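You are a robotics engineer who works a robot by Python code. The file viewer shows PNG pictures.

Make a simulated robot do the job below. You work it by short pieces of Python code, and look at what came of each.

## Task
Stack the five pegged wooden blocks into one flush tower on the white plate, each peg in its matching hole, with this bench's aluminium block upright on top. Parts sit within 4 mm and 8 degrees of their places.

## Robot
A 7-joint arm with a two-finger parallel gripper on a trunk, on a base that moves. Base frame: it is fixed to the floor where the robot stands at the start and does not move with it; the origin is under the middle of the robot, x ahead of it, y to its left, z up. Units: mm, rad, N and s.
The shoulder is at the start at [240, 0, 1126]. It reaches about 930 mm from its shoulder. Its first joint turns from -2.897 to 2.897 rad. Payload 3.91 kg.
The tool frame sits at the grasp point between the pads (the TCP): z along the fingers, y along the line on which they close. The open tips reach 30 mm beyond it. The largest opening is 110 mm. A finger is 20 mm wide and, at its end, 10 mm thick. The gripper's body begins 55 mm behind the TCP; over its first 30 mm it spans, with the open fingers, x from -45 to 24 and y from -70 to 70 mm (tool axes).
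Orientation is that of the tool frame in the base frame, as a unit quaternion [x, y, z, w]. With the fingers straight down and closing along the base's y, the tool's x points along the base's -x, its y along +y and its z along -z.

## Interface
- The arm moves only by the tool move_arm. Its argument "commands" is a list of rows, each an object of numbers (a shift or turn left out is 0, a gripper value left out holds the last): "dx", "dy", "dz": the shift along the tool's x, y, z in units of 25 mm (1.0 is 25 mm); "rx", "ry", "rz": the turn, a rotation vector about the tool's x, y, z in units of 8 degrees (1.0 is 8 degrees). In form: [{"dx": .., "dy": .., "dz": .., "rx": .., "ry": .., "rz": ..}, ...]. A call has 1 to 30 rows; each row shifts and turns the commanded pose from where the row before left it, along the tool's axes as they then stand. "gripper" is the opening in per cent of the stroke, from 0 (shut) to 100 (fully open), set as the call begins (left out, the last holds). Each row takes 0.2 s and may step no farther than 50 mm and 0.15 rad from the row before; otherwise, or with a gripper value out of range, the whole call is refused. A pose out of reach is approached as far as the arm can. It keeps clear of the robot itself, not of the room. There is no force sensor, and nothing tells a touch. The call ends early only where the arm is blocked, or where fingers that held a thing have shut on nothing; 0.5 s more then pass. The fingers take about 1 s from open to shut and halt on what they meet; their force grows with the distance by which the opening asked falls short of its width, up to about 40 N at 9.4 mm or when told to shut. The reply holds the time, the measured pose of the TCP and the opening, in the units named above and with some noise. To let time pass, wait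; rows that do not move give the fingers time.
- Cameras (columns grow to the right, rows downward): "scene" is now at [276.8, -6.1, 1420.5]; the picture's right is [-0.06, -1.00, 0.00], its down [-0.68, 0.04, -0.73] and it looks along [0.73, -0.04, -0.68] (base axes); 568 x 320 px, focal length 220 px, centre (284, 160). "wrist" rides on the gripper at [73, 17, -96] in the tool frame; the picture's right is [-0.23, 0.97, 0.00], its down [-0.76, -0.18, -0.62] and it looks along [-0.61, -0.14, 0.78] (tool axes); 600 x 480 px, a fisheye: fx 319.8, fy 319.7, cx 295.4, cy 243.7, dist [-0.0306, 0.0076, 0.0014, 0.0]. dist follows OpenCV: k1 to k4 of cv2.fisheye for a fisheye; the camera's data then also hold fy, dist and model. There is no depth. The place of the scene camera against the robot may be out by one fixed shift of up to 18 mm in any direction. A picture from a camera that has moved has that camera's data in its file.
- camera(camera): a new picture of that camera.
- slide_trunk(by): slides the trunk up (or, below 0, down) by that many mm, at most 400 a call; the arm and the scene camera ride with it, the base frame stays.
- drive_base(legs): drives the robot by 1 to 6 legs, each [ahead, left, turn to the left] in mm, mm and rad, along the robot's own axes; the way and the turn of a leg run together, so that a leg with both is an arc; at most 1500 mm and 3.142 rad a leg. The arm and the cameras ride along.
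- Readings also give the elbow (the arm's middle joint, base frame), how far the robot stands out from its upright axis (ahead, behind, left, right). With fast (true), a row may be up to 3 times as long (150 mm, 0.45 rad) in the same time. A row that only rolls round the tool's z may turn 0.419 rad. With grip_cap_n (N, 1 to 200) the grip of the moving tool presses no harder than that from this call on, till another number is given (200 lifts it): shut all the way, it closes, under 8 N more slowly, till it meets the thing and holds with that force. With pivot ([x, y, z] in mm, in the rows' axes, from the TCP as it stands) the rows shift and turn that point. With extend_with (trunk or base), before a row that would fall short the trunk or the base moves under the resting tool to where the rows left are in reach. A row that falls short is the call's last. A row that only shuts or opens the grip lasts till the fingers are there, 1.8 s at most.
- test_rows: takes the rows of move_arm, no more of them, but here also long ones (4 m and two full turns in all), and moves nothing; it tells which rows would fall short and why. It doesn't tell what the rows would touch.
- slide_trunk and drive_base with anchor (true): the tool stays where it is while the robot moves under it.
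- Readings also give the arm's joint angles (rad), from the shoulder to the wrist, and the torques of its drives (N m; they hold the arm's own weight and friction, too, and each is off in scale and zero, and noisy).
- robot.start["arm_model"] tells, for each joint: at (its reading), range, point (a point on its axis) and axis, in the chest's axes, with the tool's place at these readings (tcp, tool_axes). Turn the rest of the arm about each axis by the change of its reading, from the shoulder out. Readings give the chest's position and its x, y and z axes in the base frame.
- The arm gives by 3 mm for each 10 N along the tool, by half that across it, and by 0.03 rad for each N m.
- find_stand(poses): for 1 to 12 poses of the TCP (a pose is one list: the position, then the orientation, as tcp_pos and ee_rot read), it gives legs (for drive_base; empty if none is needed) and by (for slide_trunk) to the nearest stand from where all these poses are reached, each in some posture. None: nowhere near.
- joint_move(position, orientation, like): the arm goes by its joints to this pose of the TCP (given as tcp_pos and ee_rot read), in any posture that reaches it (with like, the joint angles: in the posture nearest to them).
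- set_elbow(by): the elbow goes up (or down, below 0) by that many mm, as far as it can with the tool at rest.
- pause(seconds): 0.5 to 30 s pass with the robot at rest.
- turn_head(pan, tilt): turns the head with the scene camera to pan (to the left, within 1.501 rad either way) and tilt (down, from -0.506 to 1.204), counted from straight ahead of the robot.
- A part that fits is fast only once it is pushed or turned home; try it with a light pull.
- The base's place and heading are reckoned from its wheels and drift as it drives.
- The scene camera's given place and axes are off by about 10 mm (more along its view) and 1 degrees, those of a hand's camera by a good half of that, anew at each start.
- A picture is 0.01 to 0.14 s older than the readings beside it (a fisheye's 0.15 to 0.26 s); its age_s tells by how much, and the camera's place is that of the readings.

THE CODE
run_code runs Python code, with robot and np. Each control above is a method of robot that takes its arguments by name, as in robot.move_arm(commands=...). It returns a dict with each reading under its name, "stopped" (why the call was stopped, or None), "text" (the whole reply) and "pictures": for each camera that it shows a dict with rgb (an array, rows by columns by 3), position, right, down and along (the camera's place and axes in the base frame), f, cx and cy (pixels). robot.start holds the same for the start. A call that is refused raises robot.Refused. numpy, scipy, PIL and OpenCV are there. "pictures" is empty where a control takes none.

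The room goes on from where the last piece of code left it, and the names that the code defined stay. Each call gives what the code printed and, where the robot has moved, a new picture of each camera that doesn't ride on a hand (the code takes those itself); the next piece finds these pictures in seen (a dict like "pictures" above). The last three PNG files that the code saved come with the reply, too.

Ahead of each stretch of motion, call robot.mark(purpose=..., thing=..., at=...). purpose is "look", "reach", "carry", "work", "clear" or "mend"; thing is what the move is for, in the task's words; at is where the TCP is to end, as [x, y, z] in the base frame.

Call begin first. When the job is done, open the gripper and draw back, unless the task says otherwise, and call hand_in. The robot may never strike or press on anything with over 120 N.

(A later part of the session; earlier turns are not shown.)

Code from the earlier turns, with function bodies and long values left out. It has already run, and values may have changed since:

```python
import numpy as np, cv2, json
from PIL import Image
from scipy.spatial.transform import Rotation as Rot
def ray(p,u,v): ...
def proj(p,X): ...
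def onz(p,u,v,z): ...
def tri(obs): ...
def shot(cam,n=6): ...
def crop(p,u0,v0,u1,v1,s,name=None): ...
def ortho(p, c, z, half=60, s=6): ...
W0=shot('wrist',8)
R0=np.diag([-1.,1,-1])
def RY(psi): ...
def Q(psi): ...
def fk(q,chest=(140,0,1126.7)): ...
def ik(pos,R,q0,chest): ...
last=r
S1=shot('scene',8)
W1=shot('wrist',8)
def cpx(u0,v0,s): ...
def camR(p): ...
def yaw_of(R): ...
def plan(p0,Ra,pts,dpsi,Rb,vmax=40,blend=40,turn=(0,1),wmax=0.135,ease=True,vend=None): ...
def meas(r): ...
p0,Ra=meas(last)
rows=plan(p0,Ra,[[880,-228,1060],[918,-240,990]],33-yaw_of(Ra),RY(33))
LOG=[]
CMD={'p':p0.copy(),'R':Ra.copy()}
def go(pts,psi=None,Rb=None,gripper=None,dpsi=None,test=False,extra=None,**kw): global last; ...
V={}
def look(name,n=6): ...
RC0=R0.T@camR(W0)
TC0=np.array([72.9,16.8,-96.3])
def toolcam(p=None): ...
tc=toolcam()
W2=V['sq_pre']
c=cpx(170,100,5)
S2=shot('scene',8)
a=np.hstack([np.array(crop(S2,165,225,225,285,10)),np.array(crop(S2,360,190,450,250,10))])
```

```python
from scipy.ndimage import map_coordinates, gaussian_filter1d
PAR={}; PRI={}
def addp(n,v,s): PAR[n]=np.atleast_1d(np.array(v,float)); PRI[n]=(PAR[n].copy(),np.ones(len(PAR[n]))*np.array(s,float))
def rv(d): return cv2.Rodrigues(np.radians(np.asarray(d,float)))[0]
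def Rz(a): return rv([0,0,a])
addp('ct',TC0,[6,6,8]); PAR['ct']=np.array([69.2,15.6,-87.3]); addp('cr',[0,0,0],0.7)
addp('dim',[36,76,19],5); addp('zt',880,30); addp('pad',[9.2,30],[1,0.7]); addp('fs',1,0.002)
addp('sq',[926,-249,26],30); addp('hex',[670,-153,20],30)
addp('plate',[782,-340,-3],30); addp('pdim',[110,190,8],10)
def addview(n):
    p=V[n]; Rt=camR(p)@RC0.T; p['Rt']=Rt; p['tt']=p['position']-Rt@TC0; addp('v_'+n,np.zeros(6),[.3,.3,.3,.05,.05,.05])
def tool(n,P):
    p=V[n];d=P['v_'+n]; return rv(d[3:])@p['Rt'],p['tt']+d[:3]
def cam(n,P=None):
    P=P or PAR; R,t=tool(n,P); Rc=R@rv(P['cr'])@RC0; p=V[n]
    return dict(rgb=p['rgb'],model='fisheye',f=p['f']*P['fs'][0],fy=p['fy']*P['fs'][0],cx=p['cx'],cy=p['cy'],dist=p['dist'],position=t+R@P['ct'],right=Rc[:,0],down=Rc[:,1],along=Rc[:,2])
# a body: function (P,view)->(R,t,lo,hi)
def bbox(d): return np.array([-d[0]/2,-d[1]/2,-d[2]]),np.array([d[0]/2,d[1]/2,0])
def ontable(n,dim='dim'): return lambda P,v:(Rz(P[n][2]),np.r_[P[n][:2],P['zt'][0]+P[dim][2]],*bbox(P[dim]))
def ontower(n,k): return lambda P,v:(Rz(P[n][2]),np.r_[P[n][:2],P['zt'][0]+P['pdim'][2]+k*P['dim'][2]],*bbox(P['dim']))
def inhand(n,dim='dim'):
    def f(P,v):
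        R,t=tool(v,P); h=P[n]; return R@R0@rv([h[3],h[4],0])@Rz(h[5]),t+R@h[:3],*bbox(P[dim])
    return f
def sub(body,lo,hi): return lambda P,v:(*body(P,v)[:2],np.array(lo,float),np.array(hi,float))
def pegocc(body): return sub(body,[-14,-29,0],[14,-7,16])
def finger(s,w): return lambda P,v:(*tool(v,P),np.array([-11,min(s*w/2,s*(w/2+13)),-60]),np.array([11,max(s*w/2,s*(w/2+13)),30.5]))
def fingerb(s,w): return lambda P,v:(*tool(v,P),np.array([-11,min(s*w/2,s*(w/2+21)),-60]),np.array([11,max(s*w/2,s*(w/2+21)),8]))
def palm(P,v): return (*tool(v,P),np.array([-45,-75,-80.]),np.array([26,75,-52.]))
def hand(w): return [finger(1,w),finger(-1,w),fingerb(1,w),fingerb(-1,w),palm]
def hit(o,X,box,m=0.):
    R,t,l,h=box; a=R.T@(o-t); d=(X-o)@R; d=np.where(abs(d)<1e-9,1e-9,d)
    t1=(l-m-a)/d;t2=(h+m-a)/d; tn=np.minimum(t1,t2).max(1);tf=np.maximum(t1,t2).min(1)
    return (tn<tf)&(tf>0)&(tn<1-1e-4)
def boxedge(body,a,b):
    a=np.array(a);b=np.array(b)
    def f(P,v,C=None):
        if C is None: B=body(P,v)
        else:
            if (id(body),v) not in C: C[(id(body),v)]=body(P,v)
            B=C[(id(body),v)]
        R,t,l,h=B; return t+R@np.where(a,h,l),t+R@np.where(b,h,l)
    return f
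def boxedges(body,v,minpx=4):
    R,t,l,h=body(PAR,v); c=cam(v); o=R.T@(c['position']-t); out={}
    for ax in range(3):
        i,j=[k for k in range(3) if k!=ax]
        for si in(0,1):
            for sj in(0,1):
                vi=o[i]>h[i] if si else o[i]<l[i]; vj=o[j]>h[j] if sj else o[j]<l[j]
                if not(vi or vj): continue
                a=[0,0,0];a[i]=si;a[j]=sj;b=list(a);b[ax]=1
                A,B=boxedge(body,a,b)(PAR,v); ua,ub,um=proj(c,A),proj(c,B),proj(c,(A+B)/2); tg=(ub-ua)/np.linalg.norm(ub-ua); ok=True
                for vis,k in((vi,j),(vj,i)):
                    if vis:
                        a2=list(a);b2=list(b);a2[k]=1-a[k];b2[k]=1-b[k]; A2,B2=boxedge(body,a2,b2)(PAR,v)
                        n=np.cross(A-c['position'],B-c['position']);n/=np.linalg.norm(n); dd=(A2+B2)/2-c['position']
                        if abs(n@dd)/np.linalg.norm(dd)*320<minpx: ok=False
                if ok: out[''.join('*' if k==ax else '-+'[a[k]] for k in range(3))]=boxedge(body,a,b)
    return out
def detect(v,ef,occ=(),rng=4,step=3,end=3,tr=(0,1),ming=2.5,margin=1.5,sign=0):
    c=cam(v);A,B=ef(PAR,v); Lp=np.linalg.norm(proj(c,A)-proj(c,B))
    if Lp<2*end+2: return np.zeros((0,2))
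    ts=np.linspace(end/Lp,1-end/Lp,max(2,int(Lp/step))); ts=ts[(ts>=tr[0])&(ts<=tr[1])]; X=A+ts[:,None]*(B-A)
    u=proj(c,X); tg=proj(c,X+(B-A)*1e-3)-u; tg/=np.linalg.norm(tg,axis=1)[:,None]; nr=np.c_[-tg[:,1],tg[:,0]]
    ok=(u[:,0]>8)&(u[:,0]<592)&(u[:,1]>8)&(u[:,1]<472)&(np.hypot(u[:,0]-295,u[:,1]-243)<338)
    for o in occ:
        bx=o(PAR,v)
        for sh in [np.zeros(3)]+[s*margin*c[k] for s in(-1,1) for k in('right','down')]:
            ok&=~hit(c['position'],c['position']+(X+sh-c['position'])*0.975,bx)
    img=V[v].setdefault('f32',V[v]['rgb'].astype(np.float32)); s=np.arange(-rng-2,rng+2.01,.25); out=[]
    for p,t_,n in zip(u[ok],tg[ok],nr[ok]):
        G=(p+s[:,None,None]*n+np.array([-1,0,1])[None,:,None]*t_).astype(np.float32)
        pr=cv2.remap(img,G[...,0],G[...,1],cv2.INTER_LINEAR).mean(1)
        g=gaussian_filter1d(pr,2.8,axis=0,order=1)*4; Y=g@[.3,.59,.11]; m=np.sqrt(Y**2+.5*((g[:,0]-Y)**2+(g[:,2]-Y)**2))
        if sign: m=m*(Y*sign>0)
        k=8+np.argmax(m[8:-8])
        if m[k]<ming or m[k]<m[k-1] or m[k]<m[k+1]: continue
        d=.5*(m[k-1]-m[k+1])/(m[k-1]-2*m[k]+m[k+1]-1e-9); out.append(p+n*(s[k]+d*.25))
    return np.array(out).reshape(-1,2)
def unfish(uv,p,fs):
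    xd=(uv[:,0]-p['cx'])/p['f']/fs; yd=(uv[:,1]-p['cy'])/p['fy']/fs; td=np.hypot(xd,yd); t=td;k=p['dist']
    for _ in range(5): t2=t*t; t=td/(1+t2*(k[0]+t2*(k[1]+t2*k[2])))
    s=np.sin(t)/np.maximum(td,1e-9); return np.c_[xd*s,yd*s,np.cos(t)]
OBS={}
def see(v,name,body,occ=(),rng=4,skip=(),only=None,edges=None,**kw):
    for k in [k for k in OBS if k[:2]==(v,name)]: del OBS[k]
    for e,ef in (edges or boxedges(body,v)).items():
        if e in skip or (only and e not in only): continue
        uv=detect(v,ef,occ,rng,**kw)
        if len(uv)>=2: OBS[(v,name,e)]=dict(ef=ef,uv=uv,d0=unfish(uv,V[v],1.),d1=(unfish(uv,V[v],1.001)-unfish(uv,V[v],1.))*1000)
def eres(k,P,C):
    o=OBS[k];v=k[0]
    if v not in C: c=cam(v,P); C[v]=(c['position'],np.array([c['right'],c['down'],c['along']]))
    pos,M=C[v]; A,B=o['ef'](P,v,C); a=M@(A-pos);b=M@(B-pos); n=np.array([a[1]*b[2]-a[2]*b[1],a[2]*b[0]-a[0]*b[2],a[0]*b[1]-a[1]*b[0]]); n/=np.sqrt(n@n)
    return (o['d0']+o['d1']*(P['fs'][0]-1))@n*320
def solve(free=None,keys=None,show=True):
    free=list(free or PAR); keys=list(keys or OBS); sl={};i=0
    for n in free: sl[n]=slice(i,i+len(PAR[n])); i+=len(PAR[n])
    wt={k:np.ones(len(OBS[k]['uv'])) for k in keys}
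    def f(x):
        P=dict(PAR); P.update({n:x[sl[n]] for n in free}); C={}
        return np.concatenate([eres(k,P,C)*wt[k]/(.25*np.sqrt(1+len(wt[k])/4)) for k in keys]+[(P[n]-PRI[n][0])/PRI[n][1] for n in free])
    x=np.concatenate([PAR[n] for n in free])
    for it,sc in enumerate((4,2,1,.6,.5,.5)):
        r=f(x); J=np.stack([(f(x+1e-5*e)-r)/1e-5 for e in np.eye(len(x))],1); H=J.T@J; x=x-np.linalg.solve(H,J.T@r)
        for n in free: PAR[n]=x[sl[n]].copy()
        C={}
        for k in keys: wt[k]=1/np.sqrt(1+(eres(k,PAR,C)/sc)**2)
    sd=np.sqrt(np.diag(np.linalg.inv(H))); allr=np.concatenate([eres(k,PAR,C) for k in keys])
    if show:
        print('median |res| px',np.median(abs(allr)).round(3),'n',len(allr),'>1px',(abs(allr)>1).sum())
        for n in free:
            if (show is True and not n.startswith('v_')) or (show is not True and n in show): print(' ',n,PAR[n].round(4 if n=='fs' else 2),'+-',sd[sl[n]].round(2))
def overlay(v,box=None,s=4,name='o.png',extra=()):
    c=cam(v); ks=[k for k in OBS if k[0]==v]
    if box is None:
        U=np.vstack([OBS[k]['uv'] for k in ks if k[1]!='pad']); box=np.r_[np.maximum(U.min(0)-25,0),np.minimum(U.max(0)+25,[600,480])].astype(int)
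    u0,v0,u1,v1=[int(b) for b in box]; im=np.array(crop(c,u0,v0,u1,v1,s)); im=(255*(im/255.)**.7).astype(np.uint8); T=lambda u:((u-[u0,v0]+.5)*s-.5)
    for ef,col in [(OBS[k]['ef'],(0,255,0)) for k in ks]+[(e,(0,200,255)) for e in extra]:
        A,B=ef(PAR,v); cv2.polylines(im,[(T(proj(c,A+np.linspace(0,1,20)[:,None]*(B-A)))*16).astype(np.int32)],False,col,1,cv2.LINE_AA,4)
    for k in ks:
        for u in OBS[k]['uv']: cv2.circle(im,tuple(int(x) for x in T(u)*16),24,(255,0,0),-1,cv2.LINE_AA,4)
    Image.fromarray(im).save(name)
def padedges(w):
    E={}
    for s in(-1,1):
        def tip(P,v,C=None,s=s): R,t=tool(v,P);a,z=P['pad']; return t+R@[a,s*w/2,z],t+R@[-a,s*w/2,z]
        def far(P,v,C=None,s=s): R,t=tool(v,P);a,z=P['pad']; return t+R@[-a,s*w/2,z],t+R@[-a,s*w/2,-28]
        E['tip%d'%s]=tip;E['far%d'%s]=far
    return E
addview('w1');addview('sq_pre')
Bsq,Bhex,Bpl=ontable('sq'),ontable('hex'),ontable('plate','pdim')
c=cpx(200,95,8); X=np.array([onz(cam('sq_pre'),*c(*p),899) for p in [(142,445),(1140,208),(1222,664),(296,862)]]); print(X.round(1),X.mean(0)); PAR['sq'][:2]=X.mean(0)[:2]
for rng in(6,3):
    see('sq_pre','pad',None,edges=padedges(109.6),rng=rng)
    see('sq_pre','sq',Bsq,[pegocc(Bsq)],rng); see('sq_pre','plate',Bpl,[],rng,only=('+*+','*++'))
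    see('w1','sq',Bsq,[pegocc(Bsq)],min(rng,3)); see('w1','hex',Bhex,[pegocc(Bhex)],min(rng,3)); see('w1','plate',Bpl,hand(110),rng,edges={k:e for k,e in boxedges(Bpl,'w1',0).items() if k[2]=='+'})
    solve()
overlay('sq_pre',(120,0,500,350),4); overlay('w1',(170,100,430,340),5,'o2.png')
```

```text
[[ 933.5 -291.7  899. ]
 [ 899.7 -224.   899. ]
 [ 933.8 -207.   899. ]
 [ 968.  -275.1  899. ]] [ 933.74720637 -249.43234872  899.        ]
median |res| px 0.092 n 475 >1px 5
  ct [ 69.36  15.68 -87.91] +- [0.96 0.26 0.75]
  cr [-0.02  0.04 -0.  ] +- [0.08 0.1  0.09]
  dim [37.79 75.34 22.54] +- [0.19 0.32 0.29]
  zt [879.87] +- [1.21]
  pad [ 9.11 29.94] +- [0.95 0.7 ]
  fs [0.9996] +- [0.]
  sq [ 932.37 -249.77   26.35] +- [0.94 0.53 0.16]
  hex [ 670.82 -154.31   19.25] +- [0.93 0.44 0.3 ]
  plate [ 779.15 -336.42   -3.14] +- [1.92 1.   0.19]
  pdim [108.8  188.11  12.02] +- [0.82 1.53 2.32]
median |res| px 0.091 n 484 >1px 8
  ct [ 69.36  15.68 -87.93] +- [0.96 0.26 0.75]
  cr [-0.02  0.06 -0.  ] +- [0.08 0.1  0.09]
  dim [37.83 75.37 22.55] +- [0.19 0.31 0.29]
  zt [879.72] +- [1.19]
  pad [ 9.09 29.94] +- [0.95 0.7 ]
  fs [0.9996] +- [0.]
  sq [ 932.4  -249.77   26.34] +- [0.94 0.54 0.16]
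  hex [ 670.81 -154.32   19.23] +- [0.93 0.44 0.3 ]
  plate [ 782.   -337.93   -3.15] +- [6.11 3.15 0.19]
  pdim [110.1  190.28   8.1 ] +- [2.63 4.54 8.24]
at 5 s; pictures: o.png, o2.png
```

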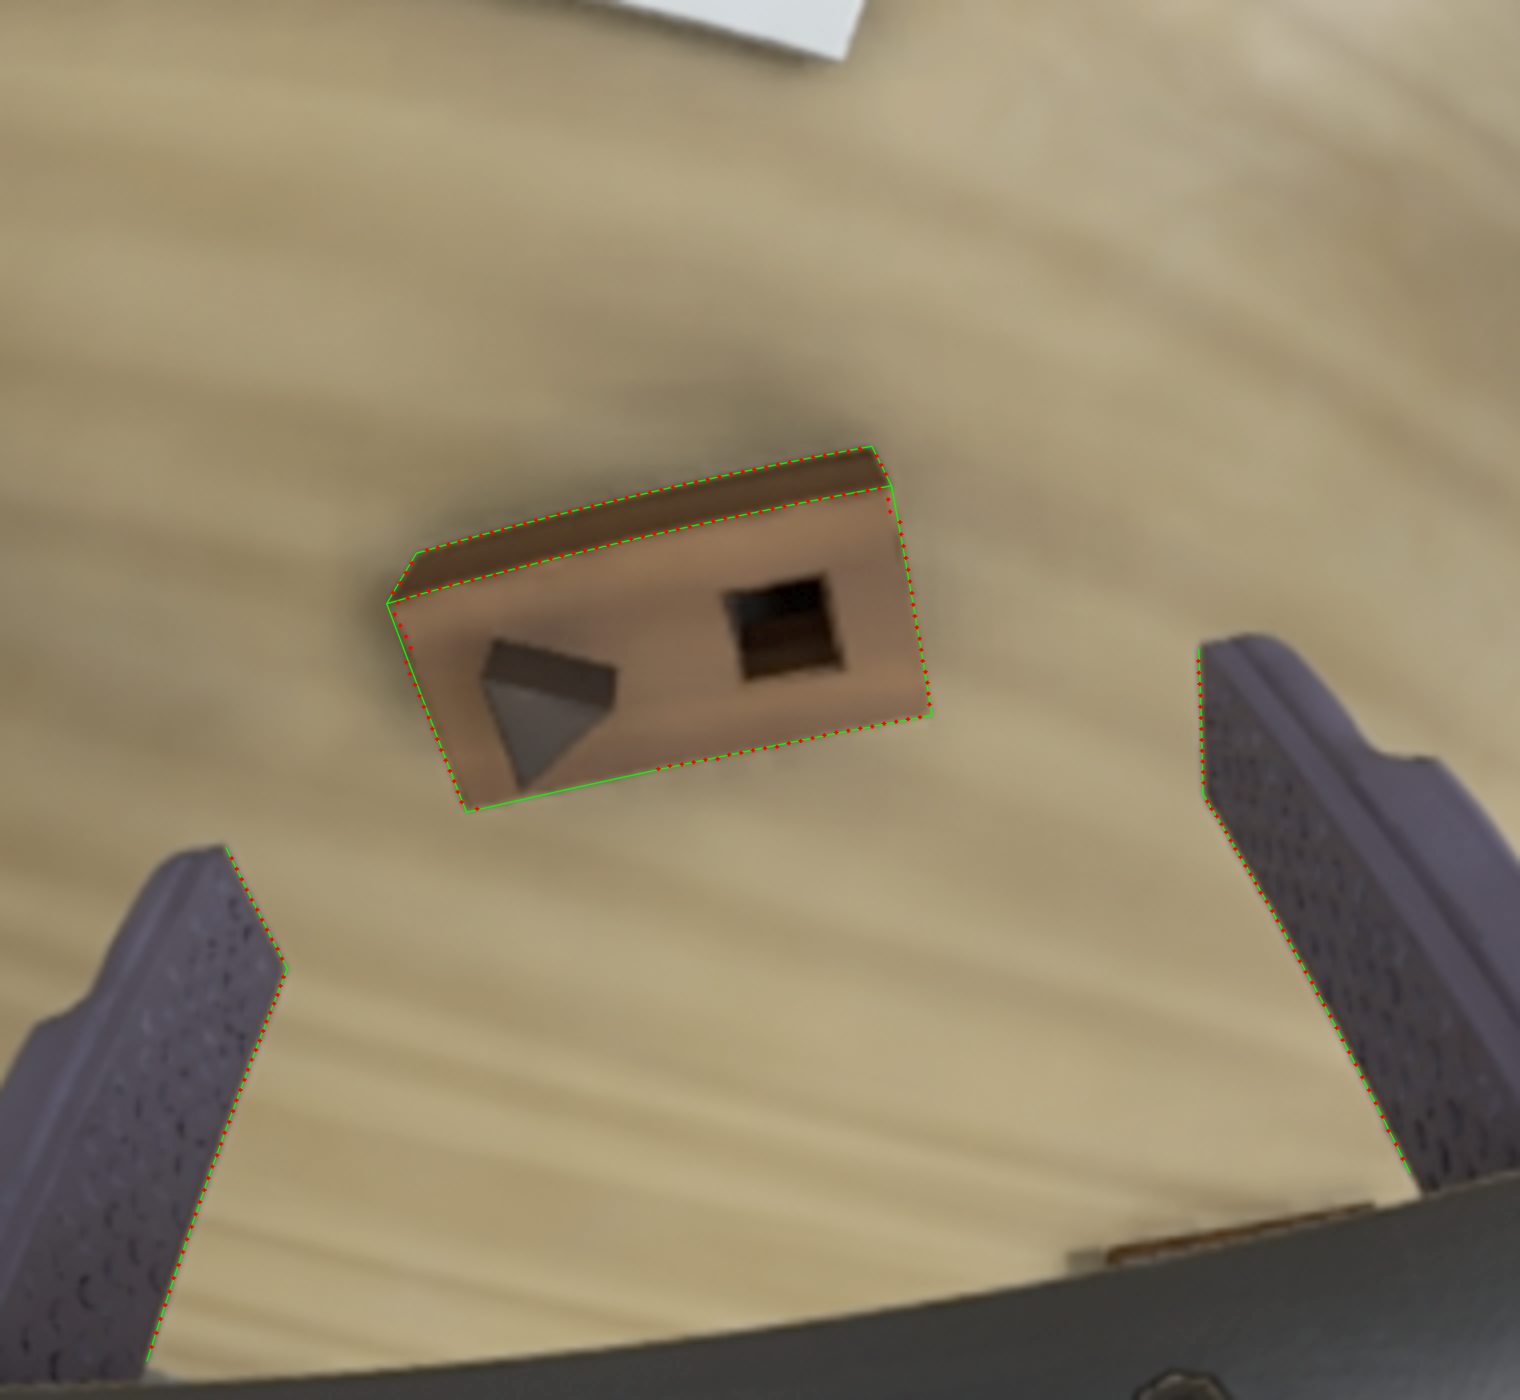

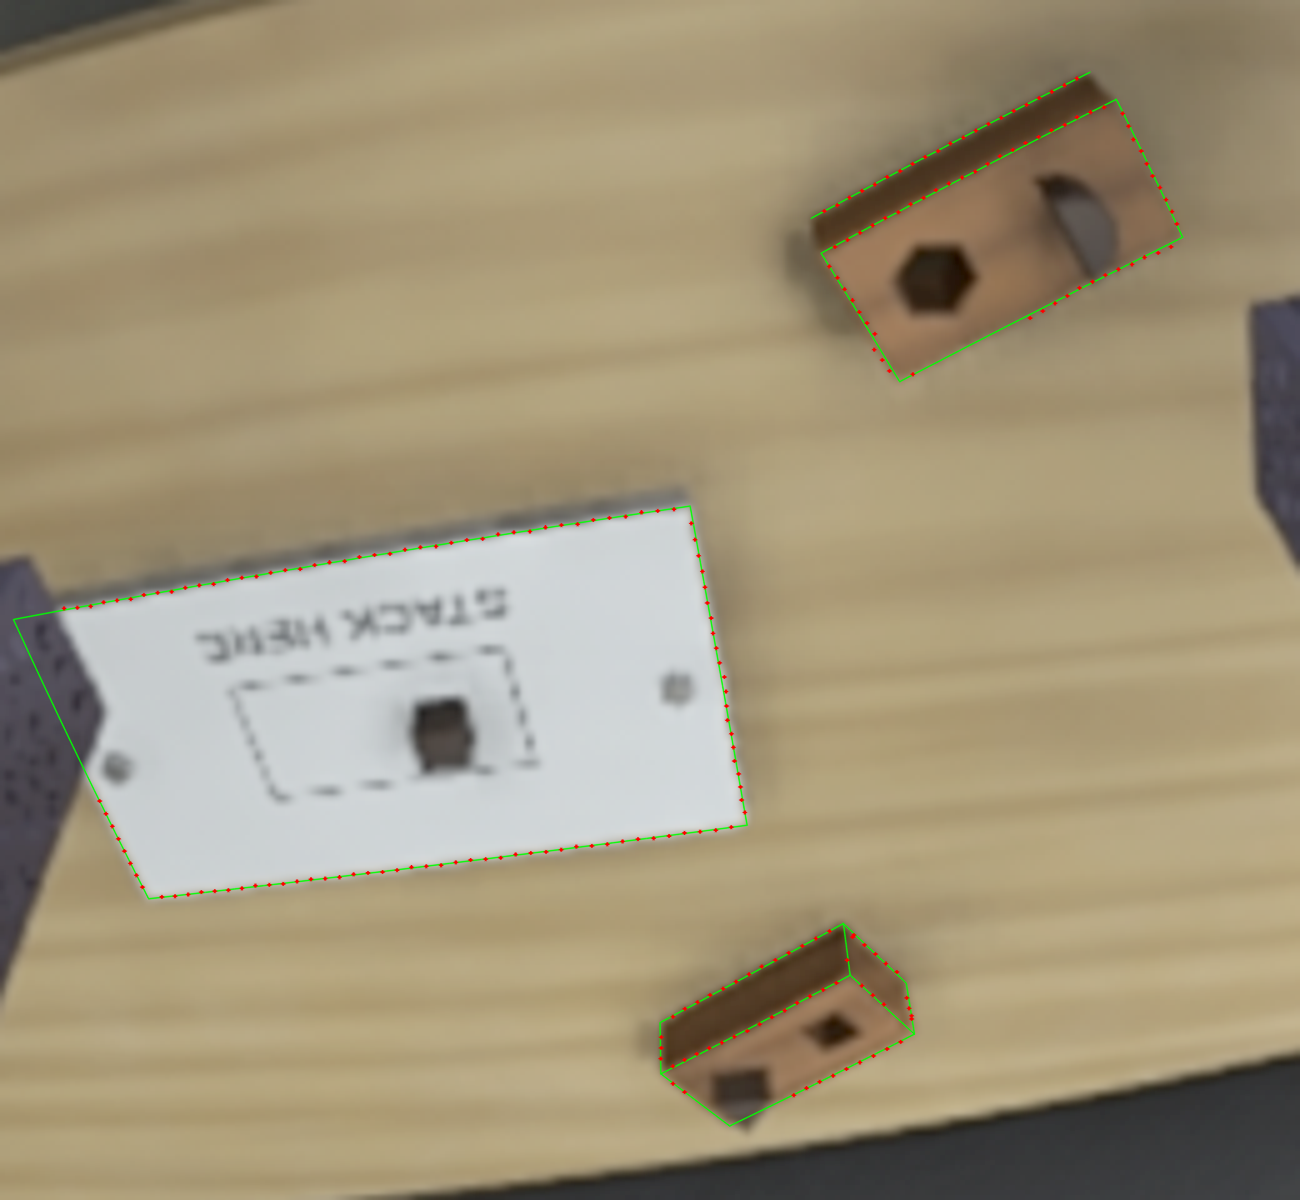

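```python
PAR['hex'][2]+=180; PRI['hex'][0][2]+=180
def sync(v):
    R,t=tool(v,PAR); print('sync',(t-CMD['p']).round(2),np.degrees(Rot.from_matrix(R@CMD['R'].T).as_rotvec()).round(2)); CMD['p'],CMD['R']=t.copy(),R.copy()
sync('sq_pre')
g=[932.4,-249.8,914.5]
robot.mark(purpose='reach',thing='wooden block with the square hole',at=g)
go([[g[0],g[1],955],g],psi=26.3,gripper=86,vmax=25)
look('sq_at');addview('sq_at')
def grip(g,cap=None):
    global last
    a=dict(commands=[{}],gripper=g)
    if cap: a['grip_cap_n']=cap
    try: last=robot.move_arm(**a)
    except robot.Refused as e:
        print(e); a['commands']=[{'dx':0}]; last=robot.move_arm(**a)
    print('grip',last['stopped'],last['width'],last['tcp_pos'],last['joint torques'])
grip(0,25)
look('sq_grip');addview('sq_grip')
for v in('sq_at','sq_grip'): print(V[v]['tt'].round(2),np.degrees(Rot.from_matrix(V[v]['Rt']@RY(26.3).T).as_rotvec()).round(2))
```

```text
sync [ 1.28 -0.23 -0.87] [ 0.15 -0.03  0.13]
5 rows; stopped None tcp [ 930.4 -250.5  916.2] err [-2.  -0.7  1.7] rot err deg [-0.28  0.17 -0.17] w 94.9 
 q [-0.246, 1.646, 1.67, 1.457, 1.478, 1.477, 1.48] tq [0.07, 20.28, -12.77, -0.47, 0.1, -0.1, -0.05] elbow [770.1, 73.8, 1151.9] chest [313.8, 21.8, 1125.8] []
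cmd cam in tool [ 74.27  16.96 -97.9 ] [0.16 0.28 0.17]
meas cam in tool [ 72.68  16.2  -95.9 ] [-0.01  0.   -0.01]
grip None 75.2 [930.2, -250.7, 916.1] [0.09, 20.36, -13.05, -0.25, 0.05, -0.09, -0.01]
cmd cam in tool [ 74.45  17.05 -97.9 ] [0.21 0.28 0.17]
meas cam in tool [ 72.59  16.38 -96.  ] [ 0.04  0.01 -0.  ]
[ 930.85 -250.93  915.8 ] [-0.27  0.18 -0.17]
[ 930.68 -251.    915.81] [-0.31  0.16 -0.17]
at 8 s; pictures: scene, w.png
```

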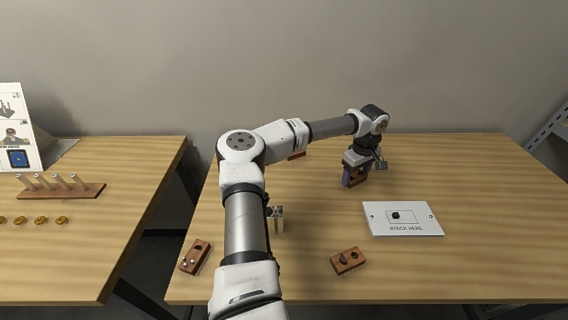

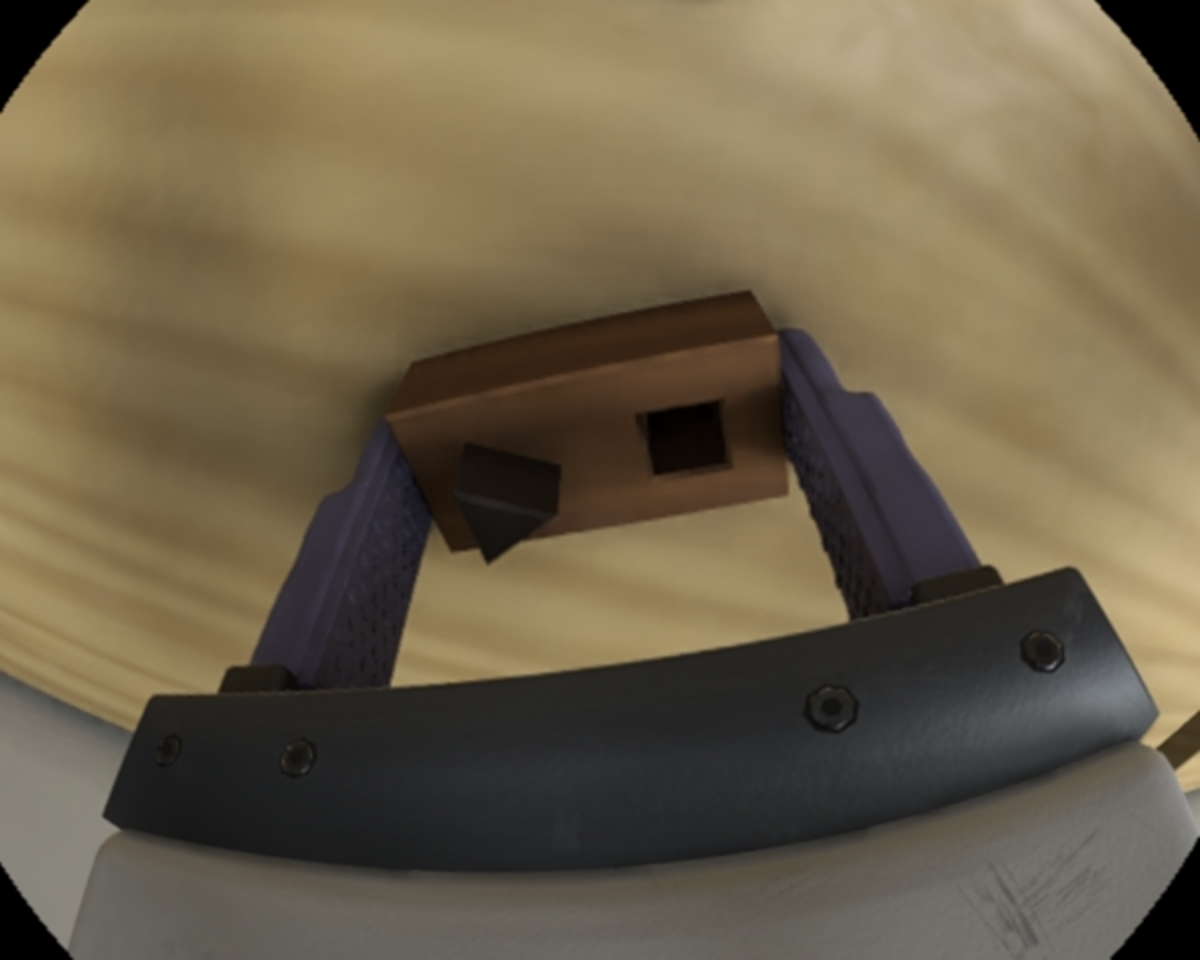

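```python
addp('h_sq',[-2,0,13.5,0,0,0],[5,5,5,2,2,3]); Hsq=inhand('h_sq')
for n in V: PRI['v_'+n]=(np.zeros(6),np.array([.6,.6,.6,.1,.1,.1]))
for rng in(6,3):
    see('sq_at','sq',Bsq,[pegocc(Bsq)]+hand(95),rng); see('sq_at','pad',None,[Bsq],edges=padedges(94.8),rng=rng)
    see('sq_grip','h',Hsq,[pegocc(Hsq)],rng); see('w1','hex',Bhex,[pegocc(Bhex)],3)
    solve(show=list(PAR) if rng==3 else False)
overlay('sq_at',(160,120,440,310),5); overlay('sq_grip',(170,125,420,300),6,'o2.png')
im=np.array(crop(V['sq_grip'],185,135,405,290,7)); Image.fromarray((255*np.clip(im/170.,0,1)**.6).astype(np.uint8)).save('w.png')
```

```text
median |res| px 0.087 n 966 >1px 14
  ct [ 69.17  15.9  -88.04] +- [0.95 0.28 0.75]
  cr [0.04 0.12 0.07] +- [0.07 0.1  0.1 ]
  dim [37.91 75.44 22.68] +- [0.17 0.3  0.18]
  zt [879.15] +- [1.08]
  pad [ 9.18 29.92] +- [0.93 0.69]
  fs [1.0001] +- [0.]
  sq [ 932.67 -250.59   26.26] +- [0.99 0.56 0.14]
  hex [ 671.11 -154.66  199.26] +- [0.99 0.59 0.31]
  plate [ 782.1  -338.68   -3.19] +- [6.1  3.18 0.21]
  pdim [110.15 190.55   8.3 ] +- [2.63 4.54 8.24]
  v_w1 [ 0.07 -0.05  0.2  -0.01 -0.02 -0.01] +- [0.58 0.55 0.54 0.09 0.09 0.09]
  v_sq_pre [ 0.1  -0.76 -0.24 -0.03  0.02 -0.02] +- [0.42 0.41 0.43 0.1  0.09 0.09]
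  v_sq_at [-0.18  0.81  0.05  0.02 -0.    0.02] +- [0.44 0.43 0.46 0.09 0.09 0.09]
  v_sq_grip [ 0. -0.  0.  0.  0. -0.] +- [0.6 0.6 0.6 0.1 0.1 0.1]
  h_sq [-1.8e+00 -1.1e-01  1.4e+01 -1.0e-02 -2.6e-01 -2.1e-01] +- [0.95 0.11 0.81 0.34 0.21 0.2 ]
at 8 s; pictures: o.png, o2.png, w.png
```

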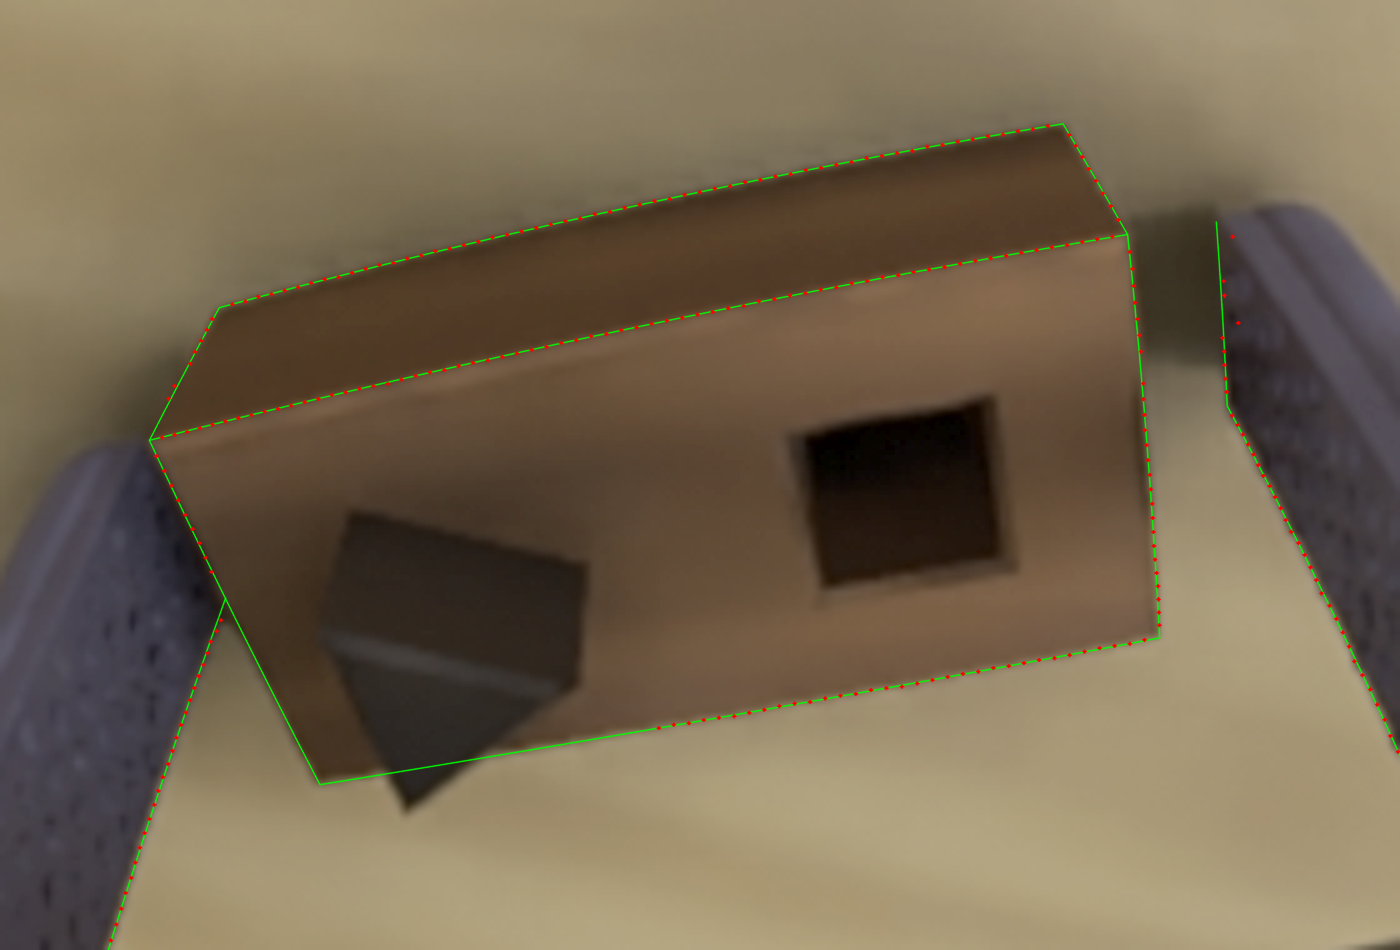

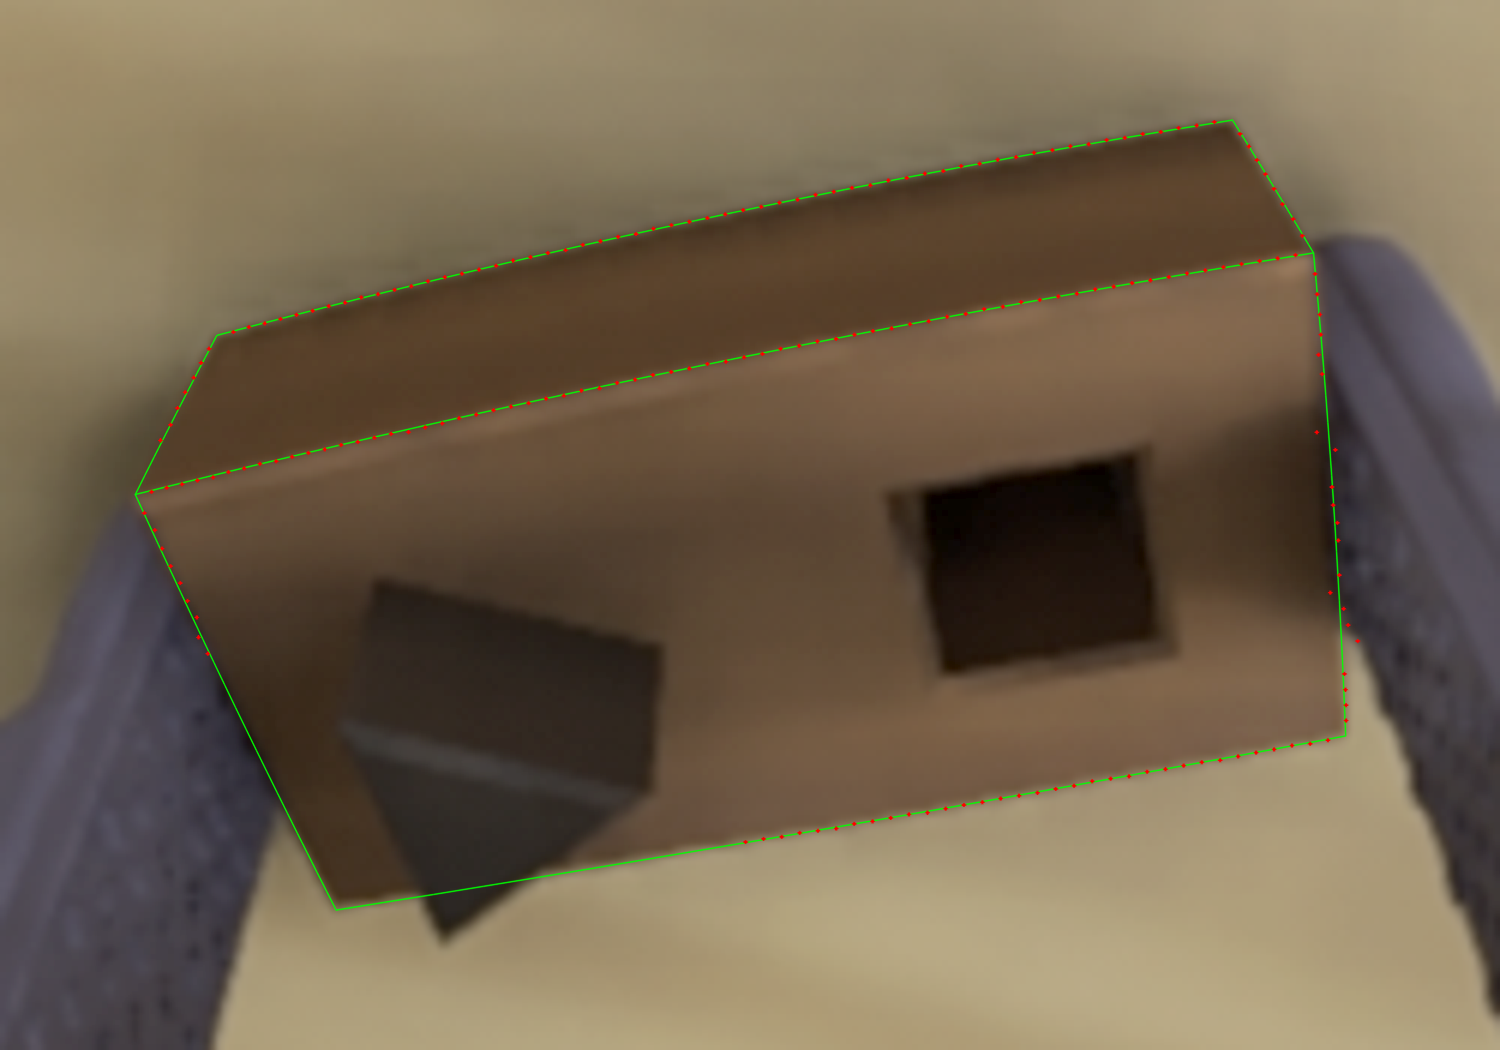

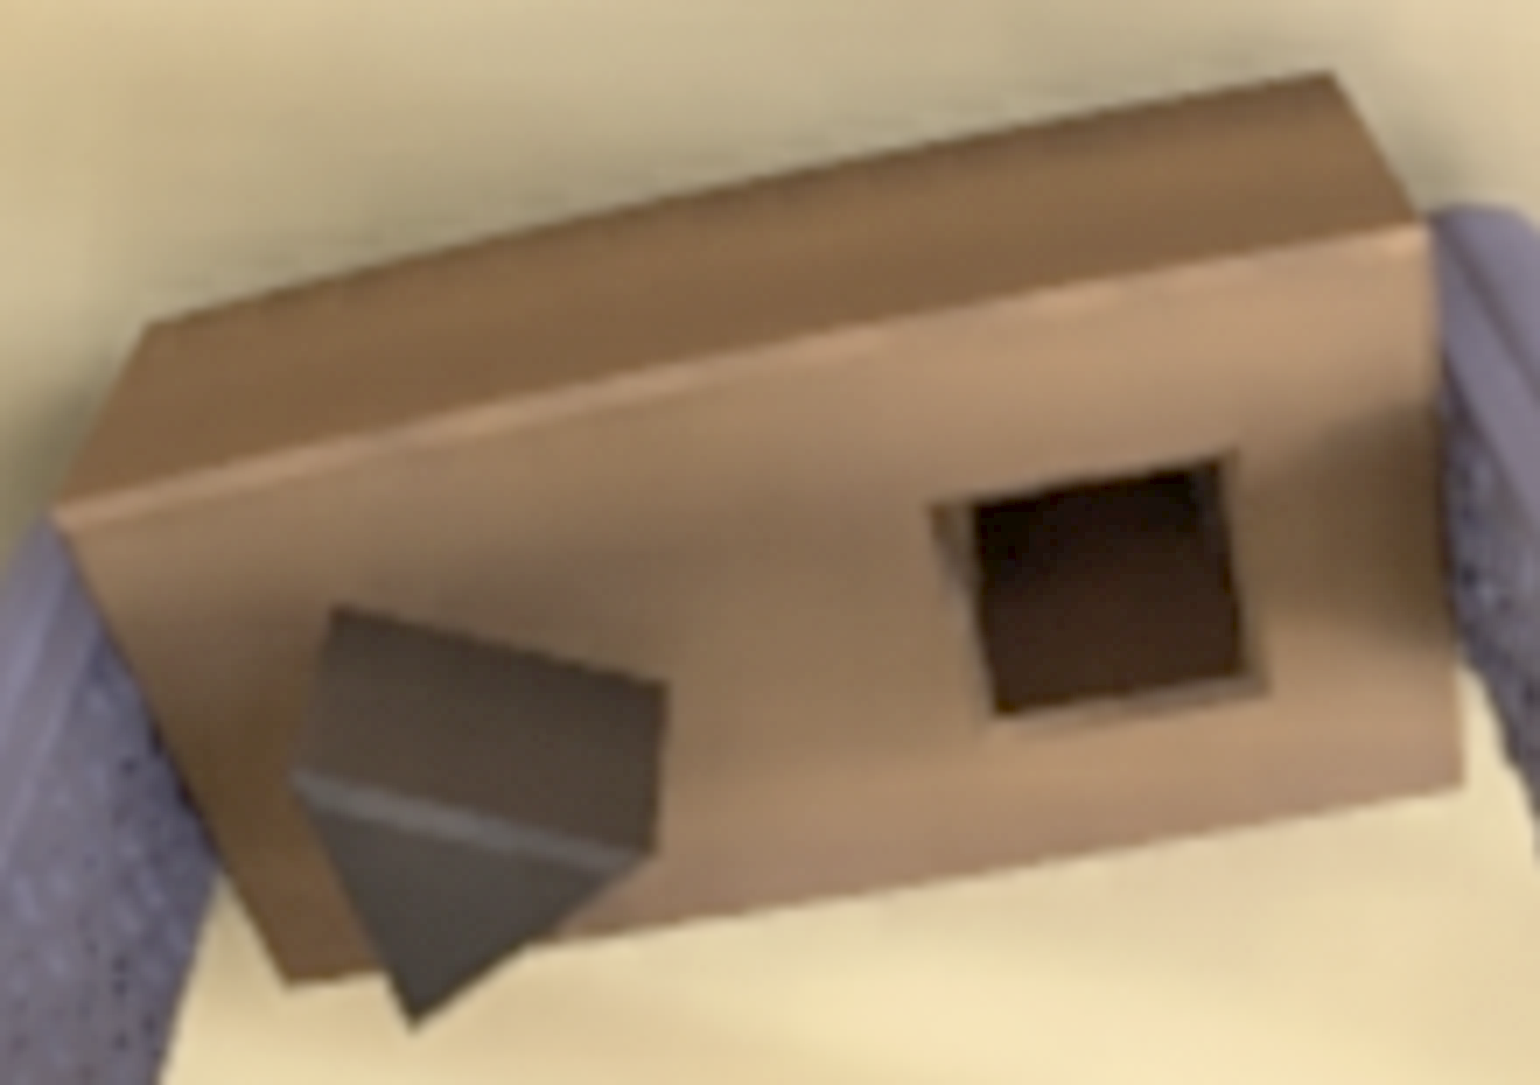

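```python
robot.mark(purpose='carry',thing='wooden block with the square hole',at=[780,-338,925])
go([[932.4,-249.8,990],[790,-333,1030],[780,-338,1000]],psi=-3,turn=(.1,.9))
look('pl_hi');addview('pl_hi')
def topedges(B,v): return {k:e for k,e in boxedges(B,v,0).items() if k[2]=='+'}
for rng in(10,3):
    see('pl_hi','h',Hsq,[pegocc(Hsq)],min(rng,4)); see('pl_hi','plate',Bpl,hand(75)+[Hsq,pegocc(Hsq)],rng,edges=topedges(Bpl,'pl_hi'))
    solve(show=list(PAR) if rng==3 else False)
overlay('pl_hi',None,4)
```

```text
9 rows; stopped stopped in row 6: the held thing left the tool; the commanded pose is now the measured one tcp [ 834.4 -307.4 1019.5] err [54.4 30.6 19.5] rot err deg [0.   0.   6.67] w 63.3 
 q [-0.176, 1.784, 1.522, 1.641, 1.353, 1.606, 1.602] tq [0.34, 18.29, -12.82, -1.43, 0.14, -0.1, 0.06] elbow [767.4, 45.9, 1200.8] chest [313.7, 21.8, 1125.8] []
cmd cam in tool [  22.44   43.1  -115.17] [-0.07 -0.08 -6.51]
meas cam in tool [ 73.53  18.36 -95.67] [-0.07 -0.08  0.16]
median |res| px 0.097 n 1244 >1px 71
  ct [ 68.96  15.87 -88.12] +- [0.88 0.27 0.74]
  cr [0.03 0.14 0.05] +- [0.07 0.1  0.1 ]
  dim [37.95 75.54 22.62] +- [0.16 0.29 0.18]
  zt [878.88] +- [1.01]
  pad [ 9.39 29.92] +- [0.87 0.69]
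  fs [1.0004] +- [0.]
  sq [ 932.85 -250.39   26.26] +- [0.93 0.44 0.14]
  hex [ 671.39 -154.35  199.21] +- [0.88 0.49 0.31]
  plate [ 779.85 -337.09   -3.3 ] +- [1.   0.39 0.12]
  pdim [108.95 188.57  11.44] +- [0.4  0.65 0.87]
  v_w1 [ 0.09  0.03  0.07  0.03 -0.02 -0.03] +- [0.56 0.52 0.52 0.08 0.08 0.08]
  v_sq_pre [ 0.02 -0.68 -0.33 -0.02  0.02 -0.02] +- [0.41 0.37 0.41 0.09 0.09 0.09]
  v_sq_at [-0.27  0.91 -0.16  0.02 -0.01  0.01] +- [0.42 0.38 0.41 0.09 0.09 0.09]
  v_sq_grip [0. 0. 0. 0. 0. 0.] +- [0.6 0.6 0.6 0.1 0.1 0.1]
  h_sq [-2.1  -0.27 14.24  0.39 -0.42 -0.06] +- [0.88 0.11 0.81 0.32 0.2  0.2 ]
  v_pl_hi [ 0.04 -0.07  0.11 -0.01  0.    0.01] +- [0.29 0.26 0.28 0.05 0.05 0.05]
at 11 s; pictures: scene, w.png, o.png
```

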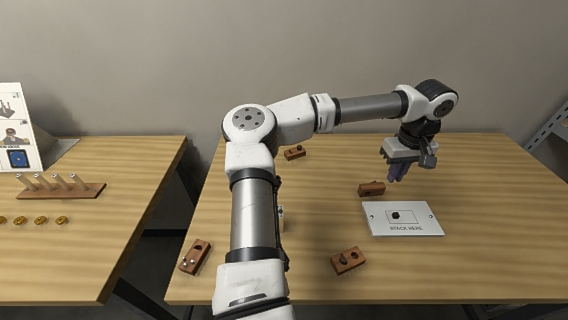

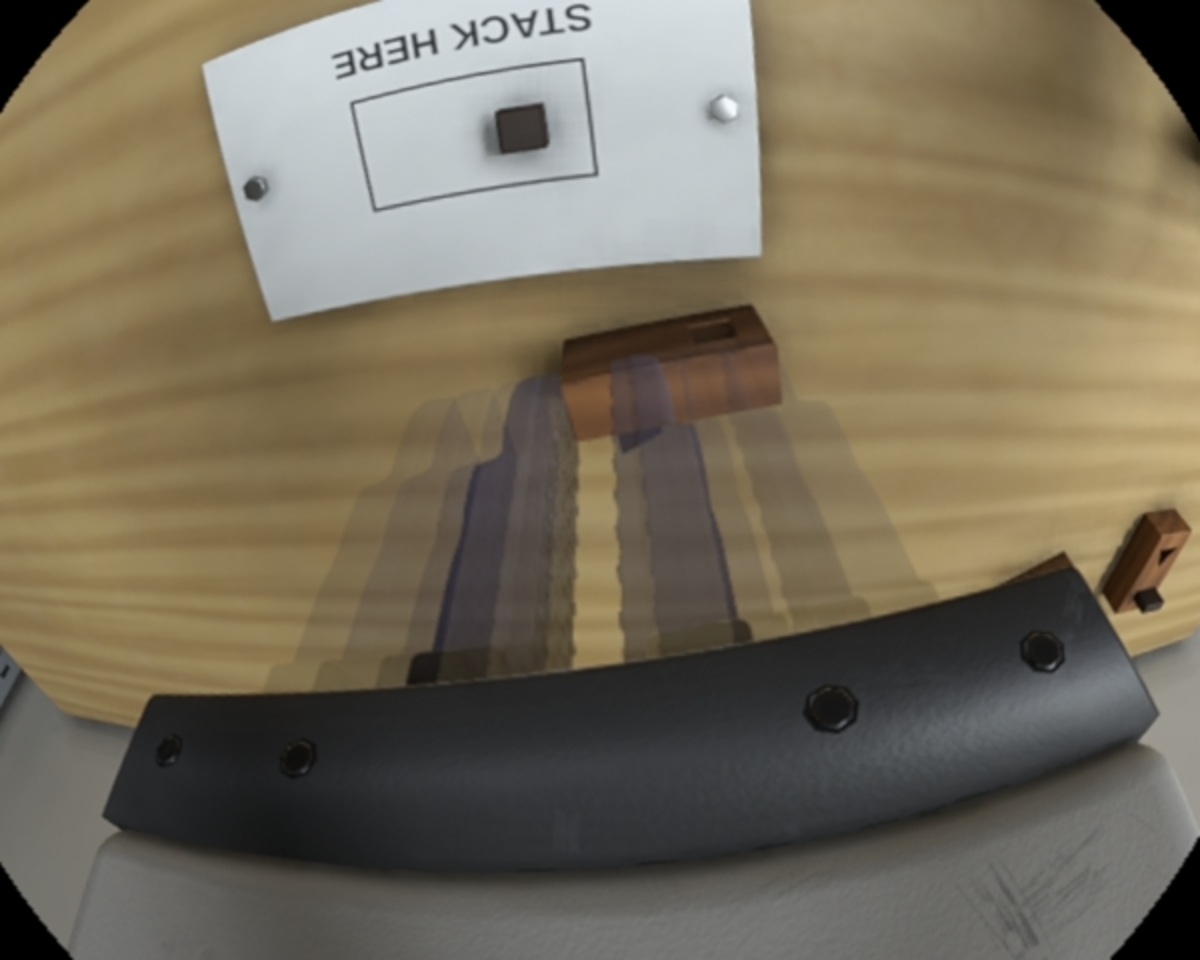

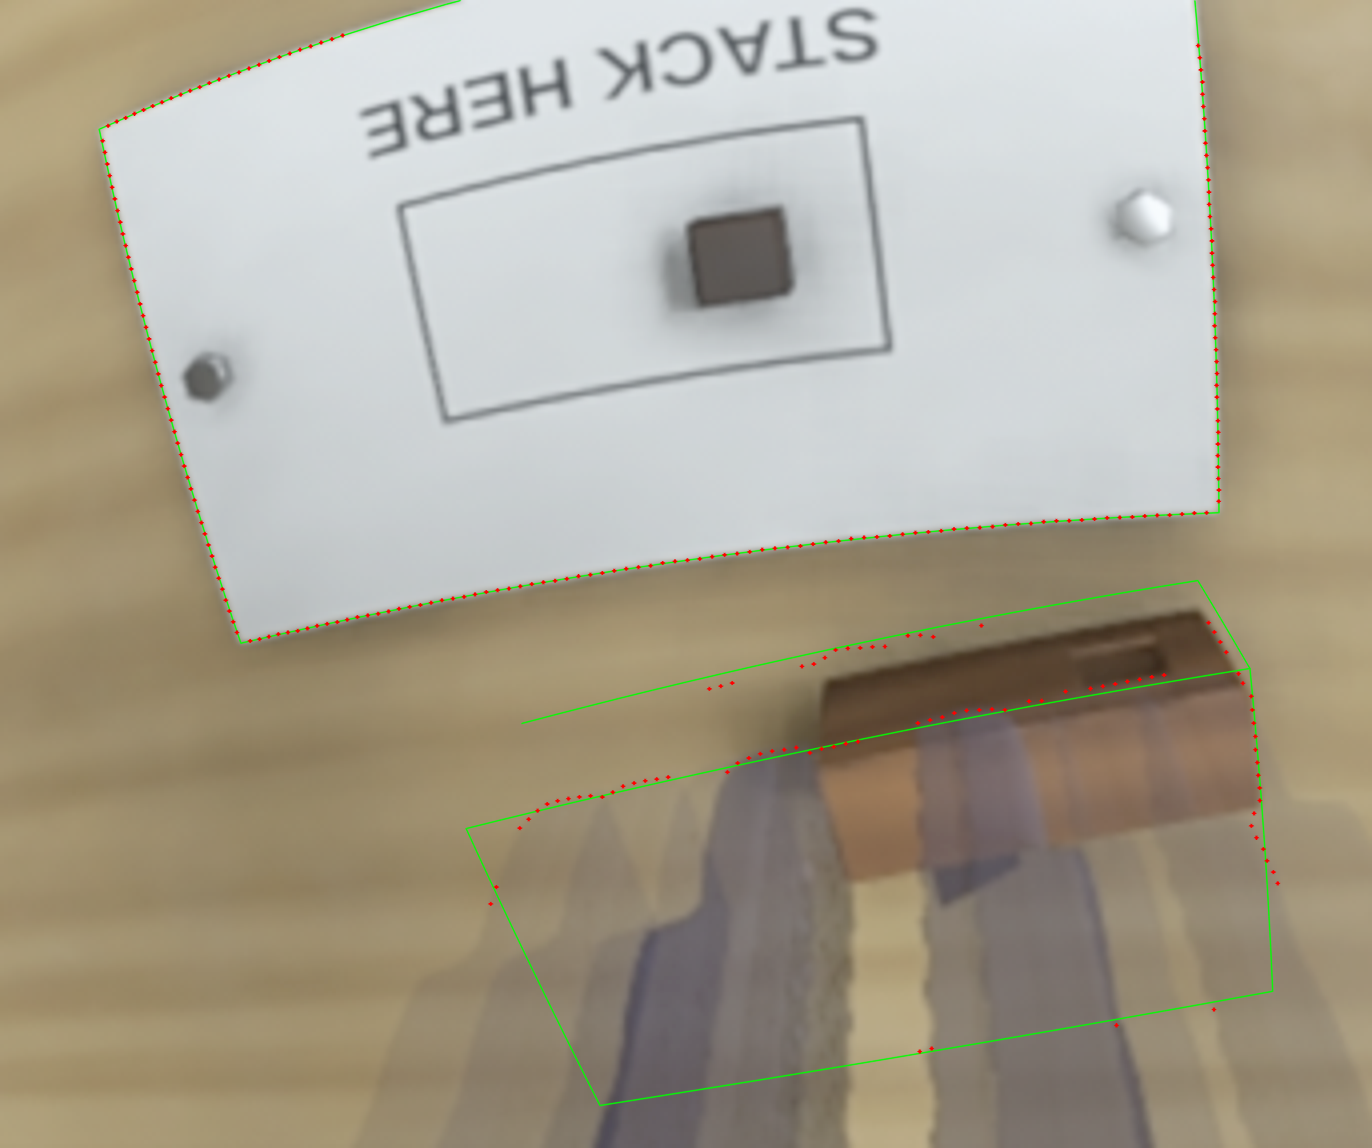

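```python
print(last['text']); print([l[2]['clock'] for l in LOG],V['sq_grip']['rd']['clock'])
for k in [k for k in OBS if k[:2]==('pl_hi','h')]: del OBS[k]
PRI['v_pl_hi']=(np.zeros(6),np.array([.6,.6,.6,.1,.1,.1]))
solve(show=['ct','cr','dim','zt','plate','pdim','h_sq'])
# pad edges in the grip picture, back-projected to the plane x=-9.2 of the tool
def tcam(v):
    c=cam(v);R,t=tool(v,PAR); c['position']=R.T@(c['position']-t)
    for k in('right','down','along'): c[k]=R.T@c[k]
    return c
for v,w in(('sq_at',94.8),('sq_grip',75.2)):
  c=tcam(v)
  for e in('far-1','far1'):
    uv=detect(v,padedges(w)[e],[Hsq],5); X=[]
    for u in uv: d=ray(c,*u); X.append(c['position']+d*(-PAR['pad'][0]-c['position'][0])/d[0])
    print(v,e,np.array(X)[::4,1:].round(1).tolist())
def addview(n):
    p=V[n]; Rt=camR(p)@RC0.T; p['Rt']=Rt; p['tt']=p['position']-Rt@TC0; addp('v_'+n,np.zeros(6),[.6,.6,.6,.1,.1,.1])
CMD['p'],CMD['R']=meas(last)
look('drop');addview('drop')
S3=shot('scene',6); crop(S3,340,130,460,245,8,'s.png')
```

```text
clock: 9.2
tcp_pos: [834.4, -307.4, 1019.5]
ee_rot: [-0.032, 0.999, 0.0, 0.0]
width: 63.3
joint angles: [-0.176, 1.784, 1.522, 1.641, 1.353, 1.606, 1.602]
joint torques: [0.34, 18.29, -12.82, -1.43, 0.14, -0.1, 0.06]
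elbow: [767.4, 45.9, 1200.8]
joints allow a turn about the tool's z of: [1.396, -4.712]
trunk travel left (down, up): [-641.0, 41.0]
robot x, y, heading: [172.1, 22.9, -0.006]
stands out: [708.0, 340.0, 340.0, 385.0]
chest position: [313.7, 21.8, 1125.8]
chest axes: [[1.0, -0.0025, 0.0001], [0.0025, 1.0, 0.0], [-0.0001, 0.0, 1.0]]
head pan, tilt: [-0.056, 0.75]
stopped in row 6: the held thing left the tool; the commanded pose is now the measured one
[4.7, 6.1, 9.2] 7.6
median |res| px 0.081 n 1156 >1px 14
  ct [ 69.    15.86 -88.08] +- [0.91 0.28 0.74]
  cr [0.03 0.15 0.05] +- [0.07 0.1  0.1 ]
  dim [37.93 75.5  22.71] +- [0.16 0.29 0.18]
  zt [878.9] +- [1.03]
  plate [ 779.81 -337.25   -3.28] +- [1.16 0.56 0.14]
  pdim [109.03 188.7   11.47] +- [0.46 0.76 1.1 ]
  h_sq [-1.990e+00 -1.200e-01  1.408e+01 -1.000e-02 -2.400e-01 -2.000e-01] +- [0.91 0.11 0.81 0.34 0.21 0.2 ]
sq_at far-1 [[-47.3, 28.2], [-47.2, 21.5], [-47.4, 15.0], [-47.4, 8.4], [-47.4, 1.8], [-47.4, -4.8], [-47.4, -11.4], [-47.4, -18.1], [-47.4, -24.7]]
sq_at far1 [[47.4, 28.3], [47.5, 21.9], [47.4, 15.4], [47.4, 9.0], [47.3, 2.5], [47.4, -3.9], [47.4, -10.3], [47.4, -16.7], [47.3, -23.2]]
sq_grip far-1 [[-40.1, 16.9], [-37.7, 9.0], [-37.7, 2.6], [-37.8, -3.8], [-37.7, -10.3], [-37.7, -16.7], [-37.7, -23.1]]
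sq_grip far1 [[37.2, 15.3], [37.7, 9.0], [37.4, 2.5], [37.6, -3.9], [37.7, -10.3], [37.7, -16.7], [37.4, -23.2]]
cmd cam in tool [ 73.58  18.35 -95.7 ] [-0.07 -0.08  0.16]
meas cam in tool [ 73.58  18.35 -95.7 ] [-0.07 -0.08  0.16]
at 11 s; pictures: w.png, s.png
```

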